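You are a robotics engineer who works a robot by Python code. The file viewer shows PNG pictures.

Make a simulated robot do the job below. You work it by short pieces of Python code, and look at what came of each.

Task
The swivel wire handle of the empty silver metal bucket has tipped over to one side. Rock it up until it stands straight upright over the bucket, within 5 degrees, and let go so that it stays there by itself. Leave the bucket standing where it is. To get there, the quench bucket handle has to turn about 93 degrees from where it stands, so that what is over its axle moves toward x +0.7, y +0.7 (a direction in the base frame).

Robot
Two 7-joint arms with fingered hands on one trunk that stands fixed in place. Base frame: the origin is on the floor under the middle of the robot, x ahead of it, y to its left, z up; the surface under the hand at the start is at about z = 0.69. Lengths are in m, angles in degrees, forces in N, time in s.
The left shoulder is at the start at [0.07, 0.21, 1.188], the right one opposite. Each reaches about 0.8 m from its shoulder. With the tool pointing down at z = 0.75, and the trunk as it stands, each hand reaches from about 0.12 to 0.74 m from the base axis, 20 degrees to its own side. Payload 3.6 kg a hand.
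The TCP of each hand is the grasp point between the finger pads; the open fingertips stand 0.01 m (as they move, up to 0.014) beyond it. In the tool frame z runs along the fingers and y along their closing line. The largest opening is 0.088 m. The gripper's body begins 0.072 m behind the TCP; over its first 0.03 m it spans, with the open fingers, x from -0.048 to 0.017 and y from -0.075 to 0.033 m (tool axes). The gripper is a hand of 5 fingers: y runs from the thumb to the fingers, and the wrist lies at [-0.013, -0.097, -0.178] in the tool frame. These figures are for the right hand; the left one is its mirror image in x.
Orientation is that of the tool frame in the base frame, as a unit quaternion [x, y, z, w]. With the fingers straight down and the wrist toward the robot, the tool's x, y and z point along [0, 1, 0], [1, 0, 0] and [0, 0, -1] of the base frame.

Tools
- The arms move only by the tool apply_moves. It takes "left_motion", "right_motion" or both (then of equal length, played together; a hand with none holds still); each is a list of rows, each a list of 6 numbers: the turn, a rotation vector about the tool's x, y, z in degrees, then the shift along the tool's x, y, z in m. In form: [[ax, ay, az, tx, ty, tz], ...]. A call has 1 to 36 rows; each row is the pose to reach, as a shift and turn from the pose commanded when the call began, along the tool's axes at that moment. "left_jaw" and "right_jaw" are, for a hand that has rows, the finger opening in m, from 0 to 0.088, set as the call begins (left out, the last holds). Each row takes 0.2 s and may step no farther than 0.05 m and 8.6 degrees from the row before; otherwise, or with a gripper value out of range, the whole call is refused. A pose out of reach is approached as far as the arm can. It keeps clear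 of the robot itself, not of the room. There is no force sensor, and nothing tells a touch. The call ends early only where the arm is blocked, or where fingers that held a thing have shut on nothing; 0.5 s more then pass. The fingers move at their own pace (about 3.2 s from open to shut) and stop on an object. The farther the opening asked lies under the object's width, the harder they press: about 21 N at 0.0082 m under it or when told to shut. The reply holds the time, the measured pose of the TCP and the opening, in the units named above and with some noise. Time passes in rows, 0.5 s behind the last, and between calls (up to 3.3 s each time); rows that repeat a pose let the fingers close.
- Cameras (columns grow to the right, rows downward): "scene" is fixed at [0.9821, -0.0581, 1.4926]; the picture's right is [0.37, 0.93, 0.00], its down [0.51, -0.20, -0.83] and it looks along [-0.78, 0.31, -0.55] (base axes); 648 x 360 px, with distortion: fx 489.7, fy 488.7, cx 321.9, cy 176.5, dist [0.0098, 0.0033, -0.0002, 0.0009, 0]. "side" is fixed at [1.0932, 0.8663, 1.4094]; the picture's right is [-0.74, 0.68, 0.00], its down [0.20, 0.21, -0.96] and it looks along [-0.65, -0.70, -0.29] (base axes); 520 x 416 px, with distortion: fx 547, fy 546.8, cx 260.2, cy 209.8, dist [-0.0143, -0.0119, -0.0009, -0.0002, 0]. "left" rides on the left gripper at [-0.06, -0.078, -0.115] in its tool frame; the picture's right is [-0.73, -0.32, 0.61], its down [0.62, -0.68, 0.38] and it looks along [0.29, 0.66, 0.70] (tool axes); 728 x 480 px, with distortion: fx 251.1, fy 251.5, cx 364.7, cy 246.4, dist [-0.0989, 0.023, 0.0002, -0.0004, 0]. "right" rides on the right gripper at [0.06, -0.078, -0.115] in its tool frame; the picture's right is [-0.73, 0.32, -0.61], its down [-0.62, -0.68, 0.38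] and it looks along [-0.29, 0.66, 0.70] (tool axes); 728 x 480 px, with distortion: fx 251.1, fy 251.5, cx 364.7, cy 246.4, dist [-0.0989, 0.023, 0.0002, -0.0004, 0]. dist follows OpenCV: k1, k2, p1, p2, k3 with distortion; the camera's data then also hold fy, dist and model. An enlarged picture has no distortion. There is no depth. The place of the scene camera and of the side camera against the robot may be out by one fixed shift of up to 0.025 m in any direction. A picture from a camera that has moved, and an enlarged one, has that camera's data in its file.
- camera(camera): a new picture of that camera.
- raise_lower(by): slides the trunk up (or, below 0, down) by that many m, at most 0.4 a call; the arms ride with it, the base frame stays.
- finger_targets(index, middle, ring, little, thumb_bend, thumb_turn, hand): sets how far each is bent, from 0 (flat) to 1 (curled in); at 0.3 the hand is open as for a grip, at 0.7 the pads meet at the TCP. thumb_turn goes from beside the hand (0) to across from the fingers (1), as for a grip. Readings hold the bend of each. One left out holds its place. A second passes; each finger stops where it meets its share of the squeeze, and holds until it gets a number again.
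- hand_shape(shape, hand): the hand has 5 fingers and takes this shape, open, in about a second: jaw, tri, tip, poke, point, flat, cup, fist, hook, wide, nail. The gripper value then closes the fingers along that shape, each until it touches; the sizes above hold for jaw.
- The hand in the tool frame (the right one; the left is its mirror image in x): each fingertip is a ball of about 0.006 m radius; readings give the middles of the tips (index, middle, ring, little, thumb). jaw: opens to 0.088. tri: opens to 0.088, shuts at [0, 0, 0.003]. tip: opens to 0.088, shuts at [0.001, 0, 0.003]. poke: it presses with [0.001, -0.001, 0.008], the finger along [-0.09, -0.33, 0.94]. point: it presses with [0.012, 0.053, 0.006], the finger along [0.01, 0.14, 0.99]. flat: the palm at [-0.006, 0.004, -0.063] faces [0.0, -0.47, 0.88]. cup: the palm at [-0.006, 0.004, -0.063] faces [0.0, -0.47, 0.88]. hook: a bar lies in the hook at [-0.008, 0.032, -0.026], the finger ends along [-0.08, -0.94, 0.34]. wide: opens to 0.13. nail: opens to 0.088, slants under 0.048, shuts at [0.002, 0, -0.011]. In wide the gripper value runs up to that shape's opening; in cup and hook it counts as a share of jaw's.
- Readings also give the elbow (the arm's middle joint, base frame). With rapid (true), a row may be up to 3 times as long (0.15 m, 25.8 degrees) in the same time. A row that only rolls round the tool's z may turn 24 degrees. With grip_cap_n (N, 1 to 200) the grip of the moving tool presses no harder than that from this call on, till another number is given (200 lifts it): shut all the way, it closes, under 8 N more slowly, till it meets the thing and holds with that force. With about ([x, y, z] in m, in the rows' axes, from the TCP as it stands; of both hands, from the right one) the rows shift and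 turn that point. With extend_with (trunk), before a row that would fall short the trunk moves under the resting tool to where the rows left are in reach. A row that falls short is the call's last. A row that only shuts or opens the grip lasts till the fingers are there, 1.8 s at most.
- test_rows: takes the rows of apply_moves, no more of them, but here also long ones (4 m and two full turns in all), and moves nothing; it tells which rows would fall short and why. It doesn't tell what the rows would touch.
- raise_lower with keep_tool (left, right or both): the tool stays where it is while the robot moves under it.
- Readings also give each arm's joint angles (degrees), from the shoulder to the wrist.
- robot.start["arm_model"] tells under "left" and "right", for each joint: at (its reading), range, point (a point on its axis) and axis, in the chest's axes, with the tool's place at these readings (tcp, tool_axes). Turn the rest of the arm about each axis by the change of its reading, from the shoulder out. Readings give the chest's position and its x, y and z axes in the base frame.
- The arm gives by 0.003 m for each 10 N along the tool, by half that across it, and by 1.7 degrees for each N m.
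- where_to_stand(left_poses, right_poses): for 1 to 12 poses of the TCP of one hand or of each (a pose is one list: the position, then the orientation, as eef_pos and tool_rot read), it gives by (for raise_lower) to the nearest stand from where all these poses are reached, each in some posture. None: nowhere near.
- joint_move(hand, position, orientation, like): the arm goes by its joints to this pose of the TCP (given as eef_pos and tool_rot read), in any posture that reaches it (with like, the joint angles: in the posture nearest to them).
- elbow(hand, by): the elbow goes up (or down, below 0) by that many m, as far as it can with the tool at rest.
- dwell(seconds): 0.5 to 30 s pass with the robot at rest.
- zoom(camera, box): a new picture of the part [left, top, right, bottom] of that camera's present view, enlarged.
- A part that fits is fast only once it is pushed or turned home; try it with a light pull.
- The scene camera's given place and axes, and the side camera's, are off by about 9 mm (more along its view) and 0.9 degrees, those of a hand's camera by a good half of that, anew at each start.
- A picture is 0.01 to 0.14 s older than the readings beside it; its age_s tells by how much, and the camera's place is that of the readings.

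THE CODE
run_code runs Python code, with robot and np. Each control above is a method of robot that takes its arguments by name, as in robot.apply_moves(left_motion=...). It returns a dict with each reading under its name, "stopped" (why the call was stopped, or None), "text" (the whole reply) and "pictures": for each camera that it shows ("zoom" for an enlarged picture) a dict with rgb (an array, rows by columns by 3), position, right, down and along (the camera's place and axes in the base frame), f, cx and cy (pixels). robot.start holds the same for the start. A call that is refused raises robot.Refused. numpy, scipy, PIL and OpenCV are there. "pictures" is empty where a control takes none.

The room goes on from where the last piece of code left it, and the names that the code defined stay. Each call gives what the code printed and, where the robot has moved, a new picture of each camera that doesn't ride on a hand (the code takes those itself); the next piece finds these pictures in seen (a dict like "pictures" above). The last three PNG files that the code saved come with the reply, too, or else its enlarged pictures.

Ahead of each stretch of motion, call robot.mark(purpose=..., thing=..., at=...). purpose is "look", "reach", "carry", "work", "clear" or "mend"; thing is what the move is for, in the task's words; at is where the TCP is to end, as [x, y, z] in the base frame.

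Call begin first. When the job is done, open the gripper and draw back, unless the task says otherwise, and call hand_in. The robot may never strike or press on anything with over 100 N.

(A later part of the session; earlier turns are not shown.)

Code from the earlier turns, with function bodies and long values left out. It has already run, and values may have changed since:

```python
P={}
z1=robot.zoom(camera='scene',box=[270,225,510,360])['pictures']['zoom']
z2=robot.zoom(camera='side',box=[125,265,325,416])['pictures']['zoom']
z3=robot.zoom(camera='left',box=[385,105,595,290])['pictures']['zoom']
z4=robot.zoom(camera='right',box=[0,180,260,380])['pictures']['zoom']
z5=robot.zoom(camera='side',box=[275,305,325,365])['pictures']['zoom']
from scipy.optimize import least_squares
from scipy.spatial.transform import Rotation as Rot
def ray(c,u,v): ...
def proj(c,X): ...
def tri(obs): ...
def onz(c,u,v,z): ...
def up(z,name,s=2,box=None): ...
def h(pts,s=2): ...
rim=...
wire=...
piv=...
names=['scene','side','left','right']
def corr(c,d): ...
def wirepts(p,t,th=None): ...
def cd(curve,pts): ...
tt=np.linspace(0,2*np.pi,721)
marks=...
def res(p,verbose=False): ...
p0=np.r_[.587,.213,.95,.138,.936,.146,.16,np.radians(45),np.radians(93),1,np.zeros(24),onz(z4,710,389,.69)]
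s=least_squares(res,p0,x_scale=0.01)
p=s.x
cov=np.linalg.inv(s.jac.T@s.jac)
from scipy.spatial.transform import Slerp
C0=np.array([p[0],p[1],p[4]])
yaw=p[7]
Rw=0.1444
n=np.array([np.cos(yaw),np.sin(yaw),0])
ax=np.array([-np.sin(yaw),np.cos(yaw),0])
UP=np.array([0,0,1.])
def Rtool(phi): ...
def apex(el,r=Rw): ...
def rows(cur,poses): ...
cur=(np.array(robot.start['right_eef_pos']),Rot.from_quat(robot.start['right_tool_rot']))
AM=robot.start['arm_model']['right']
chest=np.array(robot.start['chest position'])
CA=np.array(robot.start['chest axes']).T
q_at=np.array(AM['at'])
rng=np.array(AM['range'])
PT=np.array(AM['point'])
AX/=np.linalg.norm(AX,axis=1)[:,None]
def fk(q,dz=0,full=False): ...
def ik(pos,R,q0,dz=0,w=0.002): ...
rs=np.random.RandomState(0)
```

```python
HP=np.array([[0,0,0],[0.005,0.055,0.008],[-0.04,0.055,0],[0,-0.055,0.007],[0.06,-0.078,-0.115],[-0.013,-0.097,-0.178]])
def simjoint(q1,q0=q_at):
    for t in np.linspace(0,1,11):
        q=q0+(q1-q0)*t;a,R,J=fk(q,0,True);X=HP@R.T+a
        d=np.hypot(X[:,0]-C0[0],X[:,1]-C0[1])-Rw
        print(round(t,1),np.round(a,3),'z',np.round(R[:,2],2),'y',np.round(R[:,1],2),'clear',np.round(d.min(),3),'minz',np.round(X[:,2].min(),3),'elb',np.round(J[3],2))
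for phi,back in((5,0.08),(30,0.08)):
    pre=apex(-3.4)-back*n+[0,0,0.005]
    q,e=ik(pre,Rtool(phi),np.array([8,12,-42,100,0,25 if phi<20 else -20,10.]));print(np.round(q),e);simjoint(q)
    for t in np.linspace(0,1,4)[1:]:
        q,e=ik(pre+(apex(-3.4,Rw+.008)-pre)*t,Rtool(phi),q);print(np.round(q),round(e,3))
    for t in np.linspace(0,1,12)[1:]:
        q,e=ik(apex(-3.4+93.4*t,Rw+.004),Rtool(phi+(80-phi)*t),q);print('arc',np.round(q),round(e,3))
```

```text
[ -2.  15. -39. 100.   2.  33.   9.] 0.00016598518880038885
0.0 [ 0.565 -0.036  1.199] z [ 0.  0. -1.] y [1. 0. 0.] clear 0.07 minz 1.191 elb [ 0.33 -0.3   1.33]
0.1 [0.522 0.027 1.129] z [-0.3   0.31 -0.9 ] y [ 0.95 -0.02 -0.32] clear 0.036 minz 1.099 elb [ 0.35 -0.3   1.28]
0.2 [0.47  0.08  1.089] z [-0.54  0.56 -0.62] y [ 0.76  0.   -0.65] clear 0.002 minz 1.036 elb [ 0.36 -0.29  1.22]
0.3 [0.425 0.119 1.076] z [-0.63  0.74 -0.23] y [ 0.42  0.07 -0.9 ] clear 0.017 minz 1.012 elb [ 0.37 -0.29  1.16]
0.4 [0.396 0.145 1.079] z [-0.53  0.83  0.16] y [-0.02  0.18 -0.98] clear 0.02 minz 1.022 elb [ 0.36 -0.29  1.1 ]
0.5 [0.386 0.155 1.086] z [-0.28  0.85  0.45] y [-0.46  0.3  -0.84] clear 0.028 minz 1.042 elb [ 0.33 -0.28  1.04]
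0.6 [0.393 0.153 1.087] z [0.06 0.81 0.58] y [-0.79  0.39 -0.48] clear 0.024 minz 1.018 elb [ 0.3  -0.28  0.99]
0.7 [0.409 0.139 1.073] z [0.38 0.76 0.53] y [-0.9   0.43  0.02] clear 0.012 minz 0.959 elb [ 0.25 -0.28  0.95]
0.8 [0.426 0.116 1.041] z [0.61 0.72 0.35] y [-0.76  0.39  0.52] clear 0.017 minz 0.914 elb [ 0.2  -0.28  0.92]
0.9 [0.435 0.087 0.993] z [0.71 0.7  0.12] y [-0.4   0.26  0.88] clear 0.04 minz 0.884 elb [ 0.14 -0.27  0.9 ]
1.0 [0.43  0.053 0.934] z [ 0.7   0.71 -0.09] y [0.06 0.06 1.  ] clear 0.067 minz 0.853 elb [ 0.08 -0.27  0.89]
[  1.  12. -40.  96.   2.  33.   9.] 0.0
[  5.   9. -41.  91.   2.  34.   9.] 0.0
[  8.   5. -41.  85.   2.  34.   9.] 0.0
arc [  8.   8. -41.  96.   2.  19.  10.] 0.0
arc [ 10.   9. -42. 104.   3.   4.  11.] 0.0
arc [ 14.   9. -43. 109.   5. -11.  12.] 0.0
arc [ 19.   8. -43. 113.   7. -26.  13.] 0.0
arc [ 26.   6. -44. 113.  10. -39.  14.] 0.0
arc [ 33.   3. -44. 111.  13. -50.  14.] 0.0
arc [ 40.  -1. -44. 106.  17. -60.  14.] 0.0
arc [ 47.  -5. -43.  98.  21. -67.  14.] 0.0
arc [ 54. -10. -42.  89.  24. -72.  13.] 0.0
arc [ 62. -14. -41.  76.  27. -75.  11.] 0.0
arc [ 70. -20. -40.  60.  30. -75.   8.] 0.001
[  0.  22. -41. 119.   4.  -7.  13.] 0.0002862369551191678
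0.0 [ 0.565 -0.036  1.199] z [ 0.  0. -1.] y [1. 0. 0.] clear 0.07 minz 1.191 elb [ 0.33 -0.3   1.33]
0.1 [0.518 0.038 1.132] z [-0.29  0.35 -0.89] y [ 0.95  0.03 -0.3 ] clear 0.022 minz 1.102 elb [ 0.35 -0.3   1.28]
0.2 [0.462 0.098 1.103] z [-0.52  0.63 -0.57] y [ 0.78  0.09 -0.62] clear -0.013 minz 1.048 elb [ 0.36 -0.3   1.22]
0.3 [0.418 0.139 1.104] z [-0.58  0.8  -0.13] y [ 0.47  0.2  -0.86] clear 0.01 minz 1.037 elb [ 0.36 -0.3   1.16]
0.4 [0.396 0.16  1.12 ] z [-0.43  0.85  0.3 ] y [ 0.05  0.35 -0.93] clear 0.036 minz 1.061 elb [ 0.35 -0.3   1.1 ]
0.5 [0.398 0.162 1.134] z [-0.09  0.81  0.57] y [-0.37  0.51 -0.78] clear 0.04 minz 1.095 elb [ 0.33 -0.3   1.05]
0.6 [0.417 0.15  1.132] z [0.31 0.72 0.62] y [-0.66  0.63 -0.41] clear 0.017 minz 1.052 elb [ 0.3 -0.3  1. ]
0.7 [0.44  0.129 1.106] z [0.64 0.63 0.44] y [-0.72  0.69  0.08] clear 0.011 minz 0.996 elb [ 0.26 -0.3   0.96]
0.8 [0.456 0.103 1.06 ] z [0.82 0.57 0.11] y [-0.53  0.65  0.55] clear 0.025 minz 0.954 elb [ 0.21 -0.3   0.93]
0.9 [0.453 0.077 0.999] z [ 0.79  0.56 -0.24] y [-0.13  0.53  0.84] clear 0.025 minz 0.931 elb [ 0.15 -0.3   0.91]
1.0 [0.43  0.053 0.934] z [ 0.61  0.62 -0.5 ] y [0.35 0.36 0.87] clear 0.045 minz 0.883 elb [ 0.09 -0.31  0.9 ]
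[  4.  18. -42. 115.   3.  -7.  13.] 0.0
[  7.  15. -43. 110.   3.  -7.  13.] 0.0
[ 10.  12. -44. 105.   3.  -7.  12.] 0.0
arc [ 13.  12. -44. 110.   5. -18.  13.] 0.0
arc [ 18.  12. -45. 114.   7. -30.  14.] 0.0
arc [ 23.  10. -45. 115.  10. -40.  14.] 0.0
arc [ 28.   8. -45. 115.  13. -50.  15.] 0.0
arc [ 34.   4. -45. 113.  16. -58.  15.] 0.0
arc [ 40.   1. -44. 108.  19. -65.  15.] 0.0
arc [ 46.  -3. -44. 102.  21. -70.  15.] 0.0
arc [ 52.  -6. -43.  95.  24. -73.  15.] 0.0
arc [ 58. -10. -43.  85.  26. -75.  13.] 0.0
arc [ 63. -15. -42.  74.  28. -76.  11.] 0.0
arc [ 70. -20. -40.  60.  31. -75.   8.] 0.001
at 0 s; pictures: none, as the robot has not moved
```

```python
curL=(np.array(robot.start['left_eef_pos']),Rot.from_quat(robot.start['left_tool_rot']))
def Rh(el): return Rot.from_rotvec(ax*np.radians(el))   # turns -n up
def wpt(el,psi,r=Rw):
    s=np.radians(psi);return C0+Rh(el).apply(r*(-n*np.cos(s)+ax*np.sin(s)))
def Rz(d): return Rot.from_rotvec([0,0,np.radians(d)])
print(wpt(90,0))
for psi,dl,phi,rot in[(0,0,5,80),(10,10,5,80),(15,10,5,85),(15,10,20,70),(25,10,5,85),(35,5,5,85),(45,0,5,85)]:
    R0=Rz(-psi-dl)*Rtool(phi);pre=wpt(-3.4,psi,Rw+.05)
    sl=Slerp([0,1],Rot.concatenate([curL[1],R0]))
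    poses=[(curL[0]+(pre-curL[0])*t,sl(t)) for t in np.linspace(0,1,15)[1:]]
    poses+=[(wpt(-3.4+93.4*t,psi,Rw+.005),Rh(rot*t)*R0) for t in np.linspace(0,1,15)]
    print(psi,dl,phi,proj(P['right'],wpt(-3.4,psi)).round(),robot.test_rows(left_motion=rows(curL,poses))['text'].split('\n')[0])
```

```text
[0.58738676 0.21240006 1.08218374]
0 0 5 [[ 87. 337.]] left hand would fall short: row 3, 4, 5, 6, 7, 8, 9, 10, 11, 12, 13, 14, 15, 16, 17, 18, 19, 20, 21, 22, 23, 24, 25, 26, 27, 28, 29 (row 3: joint 4 at its end (1 is at the shoulder); short by 0.029 m and 7.0 degrees; another posture of the arm reaches the last pose; with extend_with the robot looks for a place from which the rows are in reach)
10 10 5 [[ 49. 343.]] left hand would fall short: row 3, 4, 5, 6, 7, 8, 9, 10, 11, 12, 13, 14, 15, 16, 17, 18, 19, 20, 21, 22, 23, 24, 25 (row 3: joint 4 at its end (1 is at the shoulder); short by 0.026 m and 6.0 degrees; another posture of the arm reaches the last pose; with extend_with the robot looks for a place from which the rows are in reach)
15 10 5 [[ 27. 344.]] left hand would fall short: row 3, 4, 5, 6, 7, 8, 9, 10, 11, 12, 13, 14, 15, 16, 17, 18, 19, 20, 21, 22, 23, 24, 25, 26 (row 3: joint 4 at its end (1 is at the shoulder); short by 0.025 m and 6.0 degrees; another posture of the arm reaches the last pose; with extend_with the robot looks for a place from which the rows are in reach)
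15 10 20 [[ 27. 344.]] left hand would fall short: row 3, 4, 5, 6, 7, 8, 9, 10, 11, 12, 13, 14, 15, 16, 17, 18, 19, 20, 21, 22, 23, 24, 25 (row 3: joint 4 at its end (1 is at the shoulder); short by 0.019 m and 4.0 degrees; another posture of the arm reaches the last pose; with extend_with the robot looks for a place from which the rows are in reach)
25 10 5 [[-26. 345.]] left hand would fall short: row 3, 4, 5, 6, 7, 8, 9, 10, 11, 12, 13, 14, 15, 16, 17, 18, 19, 20, 21, 22, 23, 24, 25, 26 (row 3: joint 4 at its end (1 is at the shoulder); short by 0.021 m and 5.0 degrees; another posture of the arm reaches the last pose; with extend_with the robot looks for a place from which the rows are in reach)
35 5 5 [[-94. 343.]] left hand would fall short: row 3, 4, 5, 6, 7, 8, 9, 10, 11, 12, 13, 14, 15, 16, 17, 18, 19, 20, 21, 22, 23, 24, 25, 26 (row 3: joint 4 at its end (1 is at the shoulder); short by 0.018 m and 4.0 degrees; another posture of the arm reaches the last pose; with extend_with the robot looks for a place from which the rows are in reach)
45 0 5 [[-181.  335.]] left hand would fall short: row 3, 4, 5, 6, 7, 8, 9, 10, 11, 12, 13, 14, 15, 16, 17, 18, 19, 20, 21, 22, 23, 24, 25, 26, 27 (row 3: joint 4 at its end (1 is at the shoulder); short by 0.013 m and 3.0 degrees; another posture of the arm reaches the last pose; with extend_with the robot looks for a place from which the rows are in reach)
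at 0 s; pictures: scene, side
```

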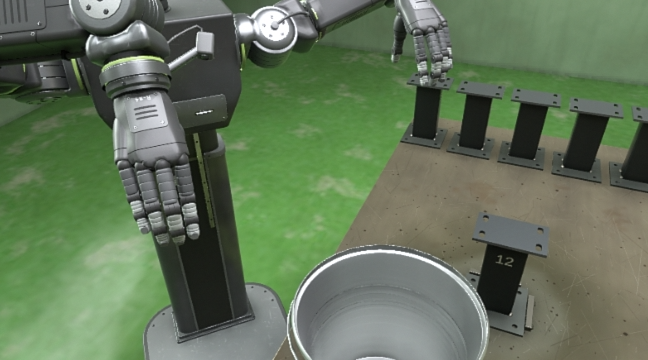

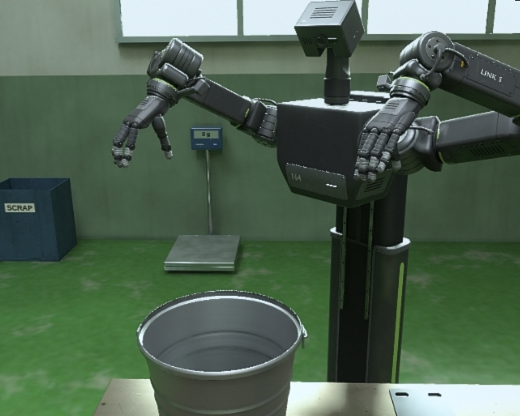

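```python
def use(side):
    global AM,q_at,rng,PT,AX
    AM=robot.start['arm_model'][side]
    q_at=np.array(AM['at']);rng=np.array(AM['range']);PT=np.array(AM['point']);AX=np.array(AM['axis']);AX/=np.linalg.norm(AX,axis=1)[:,None]
use('left')
for psi,dl,phi in[(15,10,10),(15,10,25),(30,5,10),(30,5,25),(45,0,10)]:
    R0=Rz(-psi-dl)*Rtool(phi)
    for el,rot in((-3.4,0),(45,40),(90,80)):
        S=[]
        for k in range(10):
            q,e=ik(wpt(el,psi,Rw+.005),Rh(rot)*R0,rs.uniform(rng[:,0],rng[:,1]))
            if e<.02:
                J=fk(q,0,True)[2];S.append(np.r_[q,J[3]*100,J[5]*100])
        print(psi,dl,phi,el);S=np.array(S)
        if len(S):print(np.round(S[np.argsort(S[:,1])][::max(1,len(S)//4)]))
```

```text
15 10 10 -3.4
[[ -23.  -23.   -6.  107.    5.   37.  -33.   -1.    9.   92.   27.    8.   86.]
 [  -1.   21.  -48.  107. -105.  -73.   99.    8.   30.   89.   27.    8.   86.]
 [   4.   25.  -55.  107. -100.  -79.   98.   11.   32.   90.   27.    8.   86.]
 [   6.   26.  -57.  107.  -99.  -81.   97.   11.   32.   90.   27.    8.   86.]
 [   6.   26.  -57.  107.  -99.  -81.   97.   11.   32.   90.   27.    8.   86.]
 [   6.   26.  -57.  107.  -99.  -81.   97.   11.   32.   90.   27.    8.   86.]]
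15 10 10 45
[[  -3.  -23.  -15.  138.  132.   57. -154.    8.    8.   91.   30.   11.  110.]
 [   6.    3.  -25.  138.  -47.  -78.   47.   13.   21.   89.   30.   11.  110.]
 [   8.    7.  -28.  138.  -46.  -81.   50.   14.   23.   89.   30.   11.  110.]
 [   8.    7.  -28.  138.  -46.  -81.   50.   14.   23.   89.   30.   11.  110.]
 [   8.    7.  -28.  138.  -46.  -81.   50.   14.   23.   89.   30.   11.  110.]]
15 10 10 90
[[ 119.   58. -116.  117. -120.   69.  -65.   24.   46.  127.   43.   24.  124.]
 [  92.   60.  -83.  117. -126.   81.  -73.   25.   46.  120.   43.   24.  124.]
 [  92.   60.  -83.  117. -126.   81.  -73.   25.   46.  120.   43.   24.  124.]
 [  92.   61.  -83.  117.   54.  -81.  107.   25.   46.  120.   43.   24.  124.]]
15 10 25 -3.4
[[  7.  28. -57. 118. -81. -81.  85.  12.  33.  91.  26.   8.  92.]
 [  7.  28. -57. 118. -81. -81.  85.  12.  33.  91.  26.   8.  92.]
 [  7.  28. -57. 118. -81. -81.  85.  12.  33.  91.  26.   8.  92.]]
15 10 25 45
[[   9.  -23.  -10.  139.  -38.  -80.   16.   14.    9.   92.   32.   13.  114.]
 [   9.  -23.  -10.  139.  142.   80. -164.   14.    9.   92.   32.   13.  114.]
 [   9.  -22.  -10.  139.  143.   81. -163.   14.    9.   91.   32.   13.  114.]]
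15 10 25 90
[[ 141.  -23.  146.  107.  -94.  -41.  -28.   27.   11.  140.   46.   28.  125.]
 [ 142.  -22.  147.  107.   85.   40.  153.   27.   11.  140.   46.   28.  126.]
 [ 116.   60. -111.  107. -101.   64.  -84.   23.   46.  126.   46.   28.  126.]
 [  89.   61.  -76.  107.   71.  -78.   93.   24.   46.  119.   46.   28.  126.]
 [ -39.  132.   34.  107.  -88.   45.  -82.   23.   43.  134.   46.   28.  126.]]
30 5 10 -3.4
[[-25.  -2. -10. 114.  25.  33. -35.  -4.  19.  90.  25.  15.  87.]
 [  8.  42. -64. 114.  85.  81. -73.  12.  40.  95.  25.  15.  87.]
 [  8.  42. -64. 114.  85.  81. -73.  12.  40.  95.  25.  15.  87.]]
30 5 10 45
30 5 10 90
[[ 86.  74. -83. 126.  48. -67. 111.  18.  50. 118.  39.  29. 120.]
 [-26. 133.  13. 126.  44. -36. 147.  19.  43. 137.  39.  29. 120.]
 [-24. 147.   3. 126.  31. -27. 169.  20.  38. 141.  39.  29. 120.]]
30 5 25 -3.4
[[ -30.  -23.    0.  125.  141.   -9. -160.   -4.    9.   93.   24.   15.   92.]
 [ -20.   20.  -26.  125.  -91.  -42.   91.   -1.   30.   90.   24.   15.   92.]
 [   2.   42.  -54.  125.  -78.  -72.   94.    9.   40.   95.   24.   15.   92.]
 [  12.   46.  -67.  125.  -75.  -81.   96.   13.   41.   96.   24.   15.   92.]
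 [ 169.  147.  141.  125.   96.   58.  -88.    4.   36.   92.   24.   15.   92.]]
30 5 25 45
30 5 25 90
[[ 134.  -23.  136.  116.  108.   58.  131.   29.   11.  138.   42.   33.  122.]
 [ 142.  -13.  147.  116.  -77.  -45.  -53.   27.   16.  141.   42.   33.  122.]
 [ 142.  -13.  147.  116.  103.   45.  127.   27.   16.  141.   42.   33.  122.]
 [  56.   68.  -43.  116. -114.   72.  -92.   19.   49.  113.   42.   33.  122.]
 [ -48.  110.   47.  116.   76.  -46.   98.   18.   49.  126.   42.   33.  122.]]
45 0 10 -3.4
[[ -23.  -21.   18.  116.  -48.   38.   42.   -2.   11.   91.   25.   22.   87.]
 [  -2.   52.  -52.  116. -100.  -70.  123.    8.   44.   98.   25.   22.   87.]
 [   9.   56.  -66.  116.  -95.  -78.  122.   11.   45.  100.   25.   22.   87.]
 [  14.   57.  -72.  116.  -93.  -81.  122.   13.   45.  100.   25.   22.   87.]]
45 0 10 45
45 0 10 90
[[ 128.  -23.  136.  130.  -39.  -69.  -72.   31.   11.  135.   35.   33.  116.]
 [  12.   39.    8.  130.   35.  -81.   73.   15.   41.   96.   35.   33.  116.]
 [  12.   39.    8.  130.   35.  -81.   73.   15.   41.   96.   35.   33.  116.]
 [ -23.  121.    1.  130. -164.   34.  -17.   16.   47.  132.   35.   33.  116.]
 [ -25.  147.  -10.  130.  -15.  -33. -147.   20.   38.  141.   35.   33.  116.]]
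at 0 s; pictures: none, as the robot has not moved
```

```python
use('right')
def trial(psi,dl,phi,phi1,roll=0):
    R0=Rz(-psi-dl)*Rtool(phi)*Rz(roll);pre=wpt(-3.4,psi,Rw+.02)+[0,0,.01]
    sl=Slerp([0,1],Rot.concatenate([cur[1],R0]))
    poses=[(cur[0]+(pre-cur[0])*t,sl(t)) for t in np.linspace(0,1,11)[1:]]
    s2=Slerp([0,1],Rot.concatenate([R0,Rh(phi1)*Rz(-psi)*Rtool(0)]))
    poses+=[(wpt(-3.4+93.4*t,psi,Rw-.015*(1-t)),s2(t)) for t in np.linspace(0,1,10)]
    print(psi,dl,phi,phi1,roll,robot.test_rows(right_motion=rows(cur,poses))['text'].split('\n')[0][:190])
for a in[(0,0,40,70),(0,0,50,70),(0,0,60,75),(0,0,70,80),(0,-20,45,75),(0,-20,55,75),(-20,0,45,75),(-20,0,55,75),(0,0,45,75,-20),(0,0,45,75,20),(0,0,35,75,-30),(0,0,35,75,30)]: trial(*a)
```

```text
0 0 40 70 0 right hand would fall short: row 7, 8, 9, 10, 11, 12, 13, 14, 15 (row 7: joint 5 at its end (1 is at the shoulder); short by 0.028 m and 6.0 degrees; another posture of the arm reaches the l
0 0 50 70 0 right hand would fall short: row 8, 9, 10, 11, 12, 13, 14 (row 8: joint 5 at its end (1 is at the shoulder); short by 0.028 m and 6.0 degrees; another posture of the arm reaches the last pos
0 0 60 75 0 right hand would fall short: row 9, 10, 11 (row 9: joint 5 at its end (1 is at the shoulder); short by 0.008 m and 1.0 degrees; another posture of the arm reaches the last pose; with extend_
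0 0 70 80 0 every row is in reach
0 -20 45 75 0 every row is in reach
0 -20 55 75 0 every row is in reach
-20 0 45 75 0 every row is in reach
-20 0 55 75 0 every row is in reach
0 0 45 75 -20 every row is in reach
0 0 45 75 20 right hand would fall short: row 7, 8, 9, 10, 11, 12, 13, 14, 15 (row 7: joint 5 at its end (1 is at the shoulder); short by 0.005 m and 1.0 degrees; another posture of the arm reaches the l
0 0 35 75 -30 right hand would fall short: row 10 (row 10: joint 5, 7 at its end (1 is at the shoulder); short by 0.01 m and 2.0 degrees; another posture of the arm reaches the last pose; with extend_with
0 0 35 75 30 right hand would fall short: row 7, 8, 9, 10, 11, 12, 13, 14, 15, 16 (row 7: joint 5 at its end (1 is at the shoulder); short by 0.019 m and 4.0 degrees; another posture of the arm reaches t
at 0 s; pictures: scene, side
```

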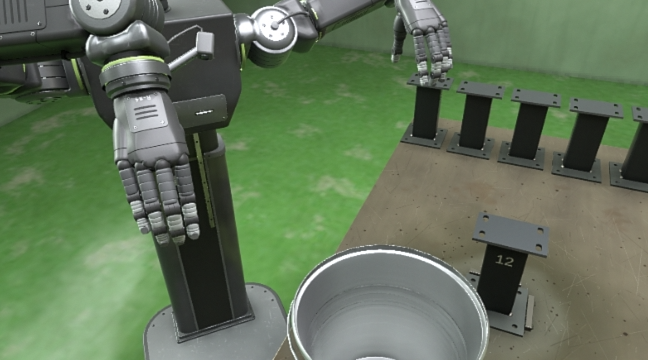

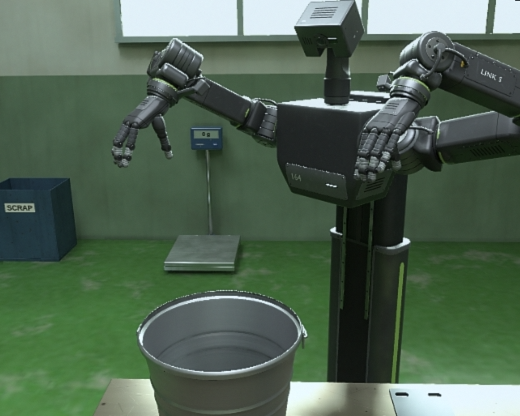

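```python
def ease(N): 
    t=np.arange(1,N+1)/N;return .5-.5*np.cos(np.pi*t)
TH=np.array([0,-0.031,0.005])
def cyl(r,z): return np.array([C0[0],C0[1],0])-n*r+UP*z
def trial2(dl,phi):
    R0=Rz(dl)*Rtool(phi);pre=cyl(0.166,0.945)-R0.apply(TH)
    sl=Slerp([0,1],Rot.concatenate([cur[1],R0]))
    poses=[(cur[0]+(pre-cur[0])*t,sl(t)) for t in ease(16)]
    poses+=[(cyl(r,z)-R0.apply(TH),R0) for r,z in((.161,.925),(.157,.908),(.148,.908))]
    s2=Slerp([0,1],Rot.concatenate([R0,Rtool(52)]))
    for t in np.linspace(0,1,8)[1:]:
        R=s2(np.clip((t-.3)/.7,0,1));poses.append((apex(-7+47*t,.147)-R.apply(TH),R))
    for t in np.linspace(0,1,8): poses.append((apex(43+47*t),Rtool(52+30*t)))
    poses.append((apex(90)+[0,0,.06]-.03*n,Rtool(82)))
    print(dl,phi,robot.test_rows(right_motion=rows(cur,poses))['text'].split('\n')[0][:190])
for a in[(20,45),(15,45),(20,40),(25,40),(20,35),(25,35),(30,35)]: trial2(*a)
```

```text
20 45 right hand would fall short: row 27 (row 27: joint 5 at its end (1 is at the shoulder); short by 0.006 m and 0.0 degrees; another posture of the arm reaches the last pose; with extend_with t
15 45 right hand would fall short: row 27 (row 27: joint 5 at its end (1 is at the shoulder); short by 0.006 m and 0.0 degrees; another posture of the arm reaches the last pose; with extend_with t
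20 40 right hand would fall short: row 27 (row 27: joint 5 at its end (1 is at the shoulder); short by 0.006 m and 0.0 degrees; another posture of the arm reaches the last pose; with extend_with t
25 40 right hand would fall short: row 27 (row 27: joint 5 at its end (1 is at the shoulder); short by 0.006 m and 0.0 degrees; another posture of the arm reaches the last pose; with extend_with t
20 35 right hand would fall short: row 27 (row 27: joint 5 at its end (1 is at the shoulder); short by 0.006 m and 0.0 degrees; another posture of the arm reaches the last pose; with extend_with t
25 35 right hand would fall short: row 27 (row 27: joint 5 at its end (1 is at the shoulder); short by 0.006 m and 0.0 degrees; another posture of the arm reaches the last pose; with extend_with t
30 35 right hand would fall short: row 27 (row 27: joint 5 at its end (1 is at the shoulder); short by 0.009 m and 0.0 degrees; another posture of the arm reaches the last pose; with extend_with t
at 0 s; pictures: scene, side
```

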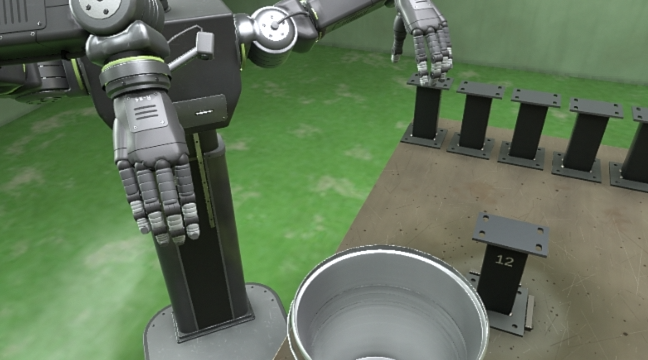

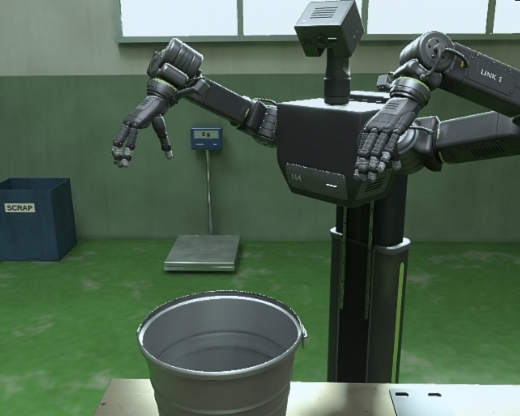

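```python
LOG=[]
def go(poses,**kw):
    global cur,last
    r=robot.apply_moves(right_motion=rows(cur,poses),**kw)
    cur=poses[-1];last=r;LOG.append(r)
    Rm=Rot.from_quat(r['right_tool_rot'])
    print('stopped',r['stopped'],'t',r['t'],'pos',r['right_eef_pos'],'err',np.round(np.array(r['right_eef_pos'])-cur[0],4),np.round(np.degrees((cur[1].inv()*Rm).as_rotvec()),2))
    print('gap',r['right_finger_gap'],'tips',r['right_fingertips'],'q',r['right_joint angles'],'chest',r['chest position'])
    return r
TH=np.array([0,-0.034,0.005])
Rs0=Rz(20)*Rtool(40);pre=cyl(0.167,0.943)-Rs0.apply(TH)
sl=Slerp([0,1],Rot.concatenate([cur[1],Rs0]))
poses=[(cur[0]+(pre-cur[0])*t,sl(t)) for t in ease(16)]
robot.mark(purpose='reach',thing='wire handle of the bucket',at=[float(x) for x in pre])
r=go(poses,right_jaw=0.056)
print(r['text'])
print(list(r['pictures']))
rR=robot.camera(camera='right');rL=robot.camera(camera='left')
up(rR['pictures']['right'],'a.png');up(rL['pictures']['left'],'b.png')
```

```text
stopped None t 4.7 pos [0.4772, 0.1083, 0.9723] err [-0.0003 -0.0017  0.    ] [-0.16 -0.21  0.07]
gap 0.0563 tips [[0.0051, 0.0345, 0.0033], [-0.0085, 0.0332, 0.0029], [-0.0234, 0.0343, 0.0], [-0.0363, 0.0359, -0.0107], [0.0, -0.0347, 0.003]] q [48.4, 31.3, -73.2, 108.4, -162.6, 8.6, -142.7] chest [0.0021, 0.0017, 1.1877]
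t: 4.7
left_eef_pos: [0.3674, 0.3581, 1.2063]
left_tool_rot: [0.708, 0.707, -0.001, 0.0]
left_finger_gap: 0.0877
left_shape: jaw
left_bend: [0.3, 0.3, 0.3, 0.3, 0.3, 0.97]
left_fingertips: [[-0.0041, 0.0488, 0.0017], [0.0084, 0.0499, 0.0028], [0.0234, 0.0498, 0.0003], [0.036, 0.0472, -0.0153], [0.0001, -0.0498, 0.0005]]
left_joint angles: [41.5, 104.6, -4.8, 126.4, 101.7, -81.3, 34.4]
left_elbow: [0.042, 0.5063, 1.2635]
right_eef_pos: [0.4772, 0.1083, 0.9723]
right_tool_rot: [0.195, 0.885, 0.414, 0.092]
right_finger_gap: 0.0563
right_shape: jaw
right_bend: [0.44, 0.45, 0.44, 0.44, 0.45, 0.99]
right_fingertips: [[0.0051, 0.0345, 0.0033], [-0.0085, 0.0332, 0.0029], [-0.0234, 0.0343, 0.0], [-0.0363, 0.0359, -0.0107], [0.0, -0.0347, 0.003]]
right_joint angles: [48.4, 31.3, -73.2, 108.4, -162.6, 8.6, -142.7]
right_elbow: [0.2809, -0.3482, 1.0098]
right joints allow a turn about the tool's z of: [40.0, -80.0]
trunk travel left (down, up): [-0.723, 0.217]
chest position: [0.0021, 0.0017, 1.1877]
chest axes: [[1.0, 0.0, -0.0019], [0.0, 1.0, -0.0011], [0.0019, 0.0011, 1.0]]
[]
at 5 s; pictures: scene, side, a.png, b.png
```

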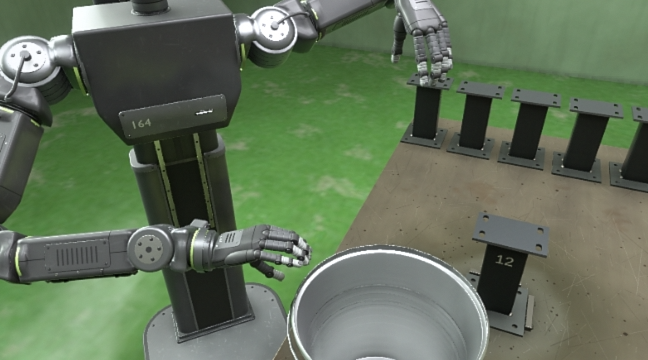

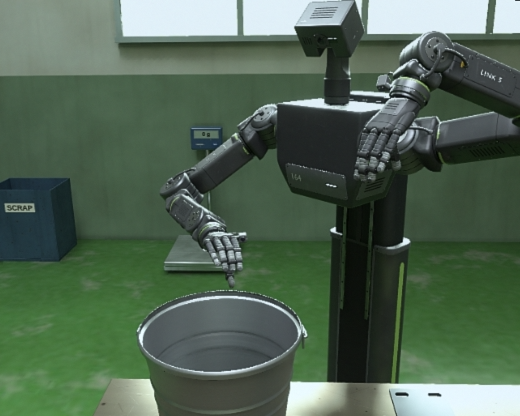

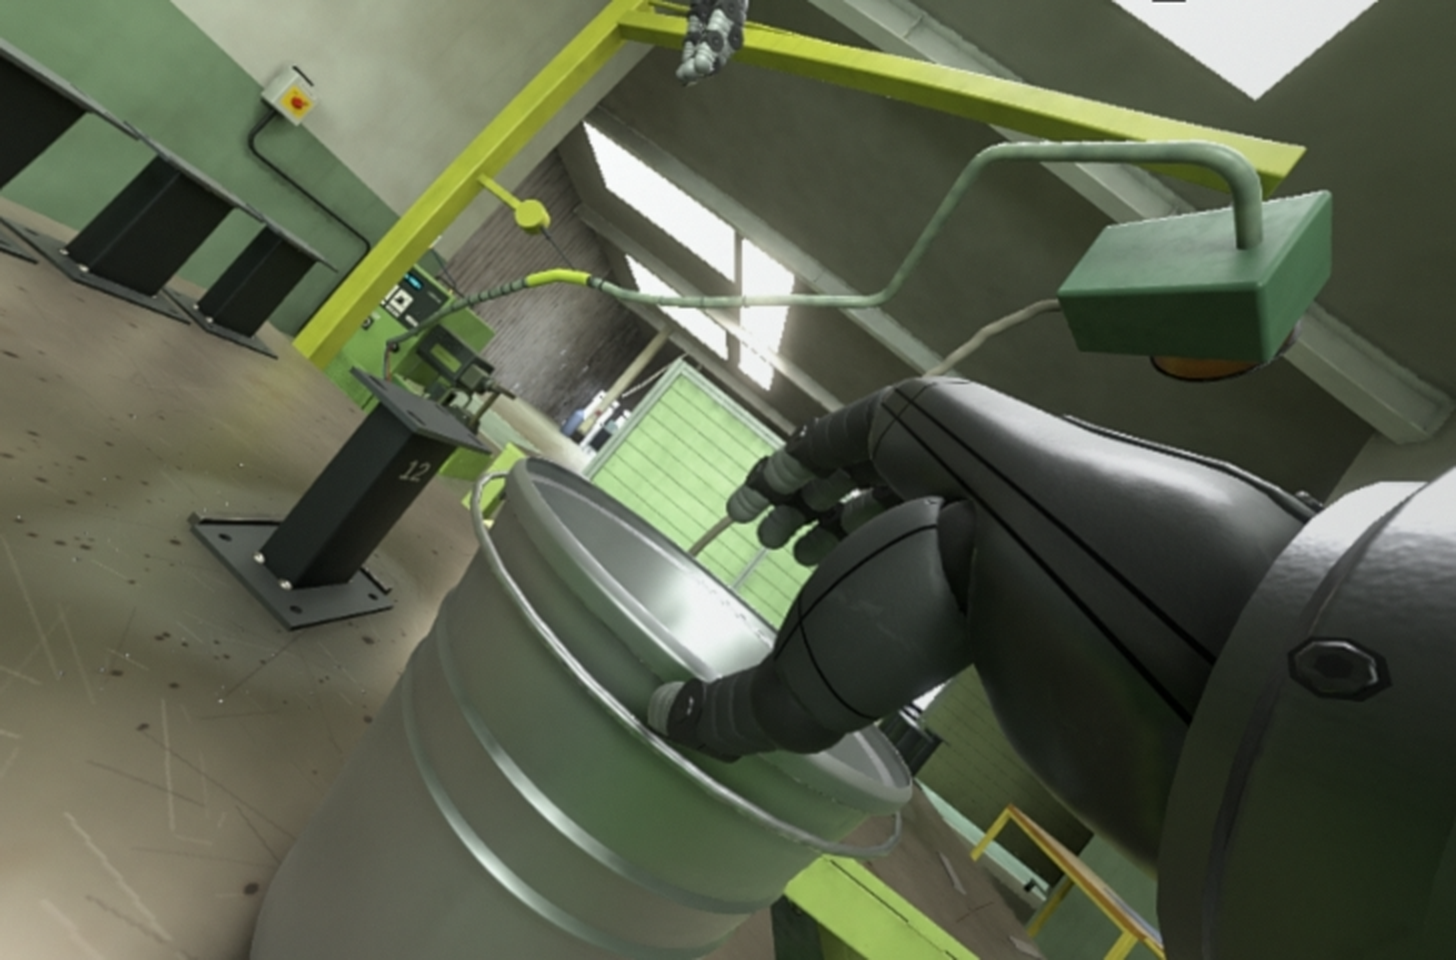

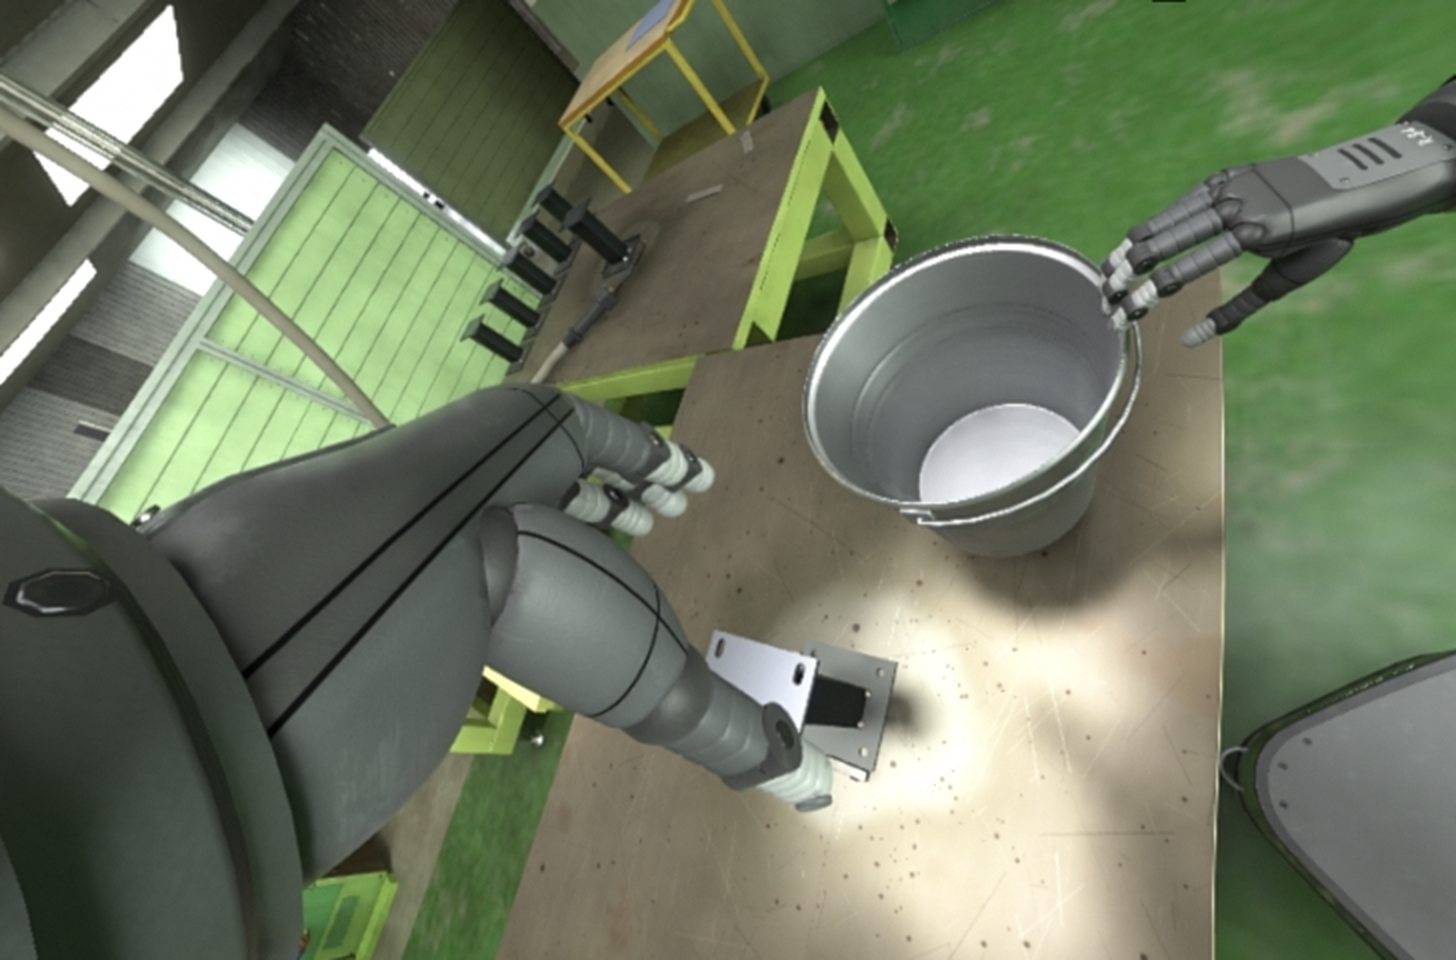

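```python
def tipsW(r):
    return Rot.from_quat(r['right_tool_rot']).apply(np.array(r['right_fingertips']))+np.array(r['right_eef_pos'])
RD=[rR,rL]
def zm(c,box):
    r=robot.zoom(camera=c,box=box);RD.append(r);return r['pictures']['zoom']
g1=zm('left',[530,120,640,215]);g2=zm('right',[220,215,470,440]);g3=zm('scene',[245,235,335,310]);g4=zm('side',[200,245,275,305])
TW=np.mean([tipsW(r) for r in RD],0);print(TW,np.std([tipsW(r) for r in RD],0))
def tocyl(X): 
    X=np.atleast_2d(X)-C0;return np.c_[-X@n,X@ax,X[:,2]+C0[2]].round(4)
print(tocyl(TW))
D={nm:p[10+6*i:16+6*i] for i,nm in enumerate(names)}
for nm,g in(('left',g1),('right',g2),('scene',g3),('side',g4)):
    print(nm,(proj(corr(g,D[nm]) if nm!='right' else g,TW)*2+.5).round())
up(g1,'a.png');up(g2,'b.png');up(g3,'c.png')
```

```text
Traceback (most recent call last):
  File "code14", line 8, in <module>
    TW=np.mean([tipsW(r) for r in RD],0);print(TW,np.std([tipsW(r) for r in RD],0))
                ~~~~~^^^
  File "code14", line 3, in tipsW
    return Rot.from_quat(r['right_tool_rot']).apply(np.array(r['right_fingertips']))+np.array(r['right_eef_pos'])
                         ~^^^^^^^^^^^^^^^^^^
KeyError: 'right_tool_rot'
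at 5 s; pictures: 053_zoom.png, 054_zoom.png, 055_zoom.png
```

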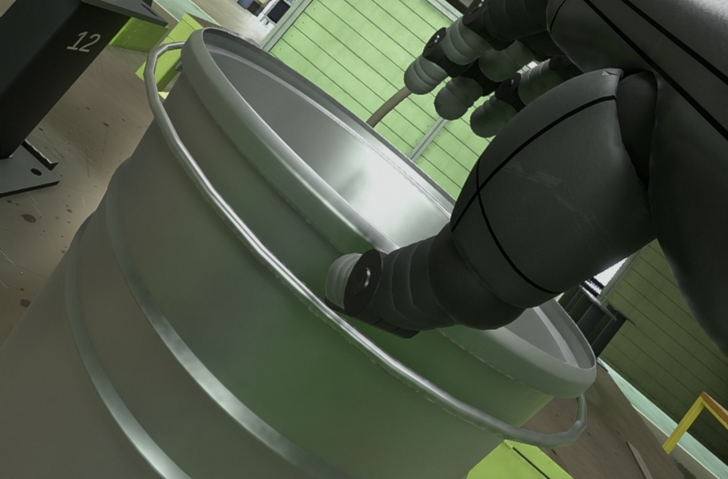

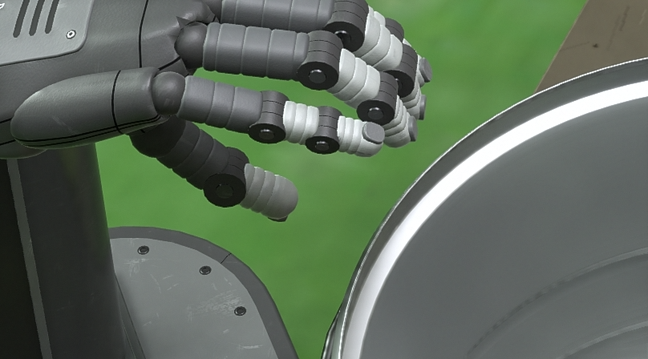

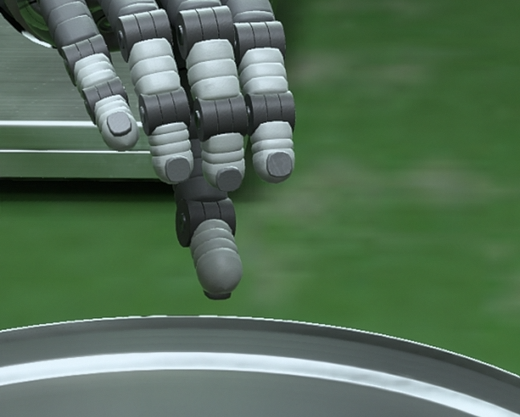

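```python
up(g4,'d.png')
```

```text
at 5 s; pictures: d.png
```

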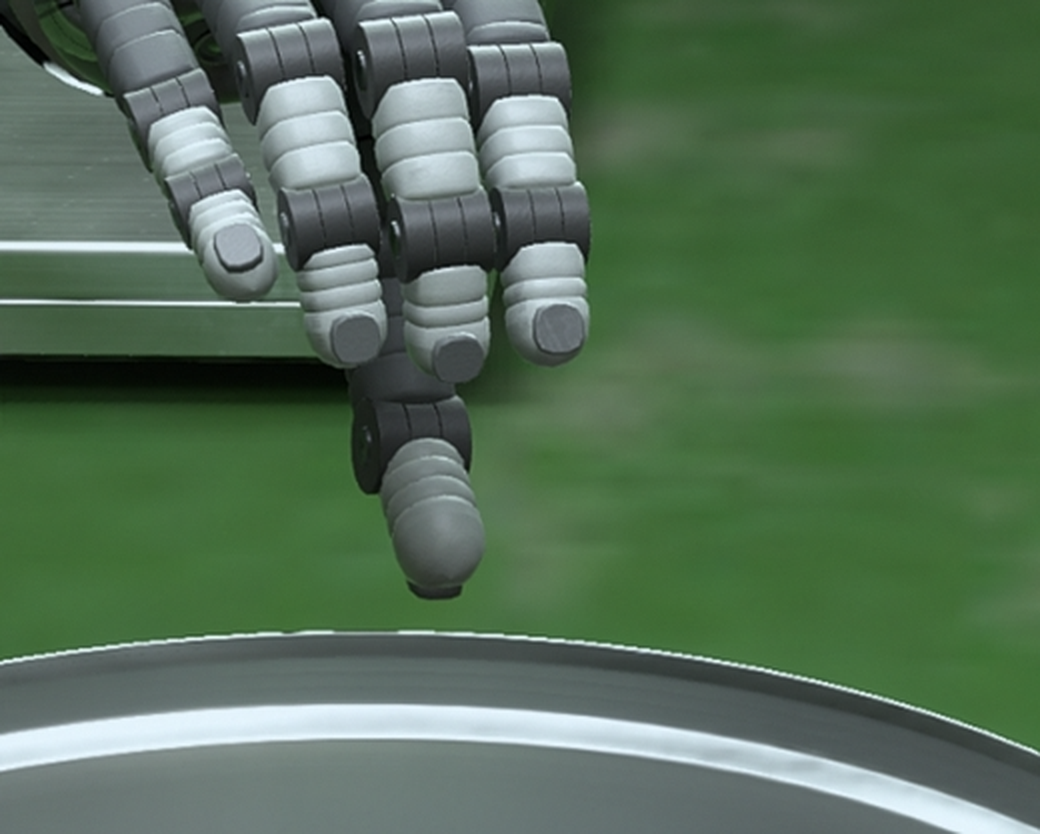

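```python
TW=tipsW(last)
def tocyl(X): 
    X=np.atleast_2d(X)-C0;return np.c_[-X@n,X@ax,X[:,2]+C0[2]].round(4)
print(tocyl(TW))
D={nm:p[10+6*i:16+6*i] for i,nm in enumerate(names)}
for nm,g in(('left',g1),('right',g2),('scene',g3),('side',g4)):
    print(nm,g['f'],(proj(corr(g,D[nm]) if nm!='right' else g,TW)*2+.5).round().tolist())
up(g1,'a.png');up(g2,'b.png');up(g3,'c.png')
```

```text
[[ 0.1301  0.0183  0.9967]
 [ 0.1265  0.0051  0.9959]
 [ 0.1229 -0.0094  0.9987]
 [ 0.1253 -0.024   1.0068]
 [ 0.1702 -0.0016  0.9437]]
left 1110.7 [[421.0, 446.0], [395.0, 376.0], [368.0, 286.0], [394.0, 158.0], [800.0, 506.0]]
right 496.2 [[836.0, 149.0], [890.0, 201.0], [960.0, 241.0], [1054.0, 258.0], [701.0, 541.0]]
scene 2341.5 [[827.0, 205.0], [813.0, 270.0], [795.0, 327.0], [737.0, 348.0], [561.0, 465.0]]
side 3788.5 [[515.0, 381.0], [417.0, 395.0], [307.0, 386.0], [201.0, 322.0], [403.0, 605.0]]
at 5 s; pictures: a.png, b.png, c.png
```

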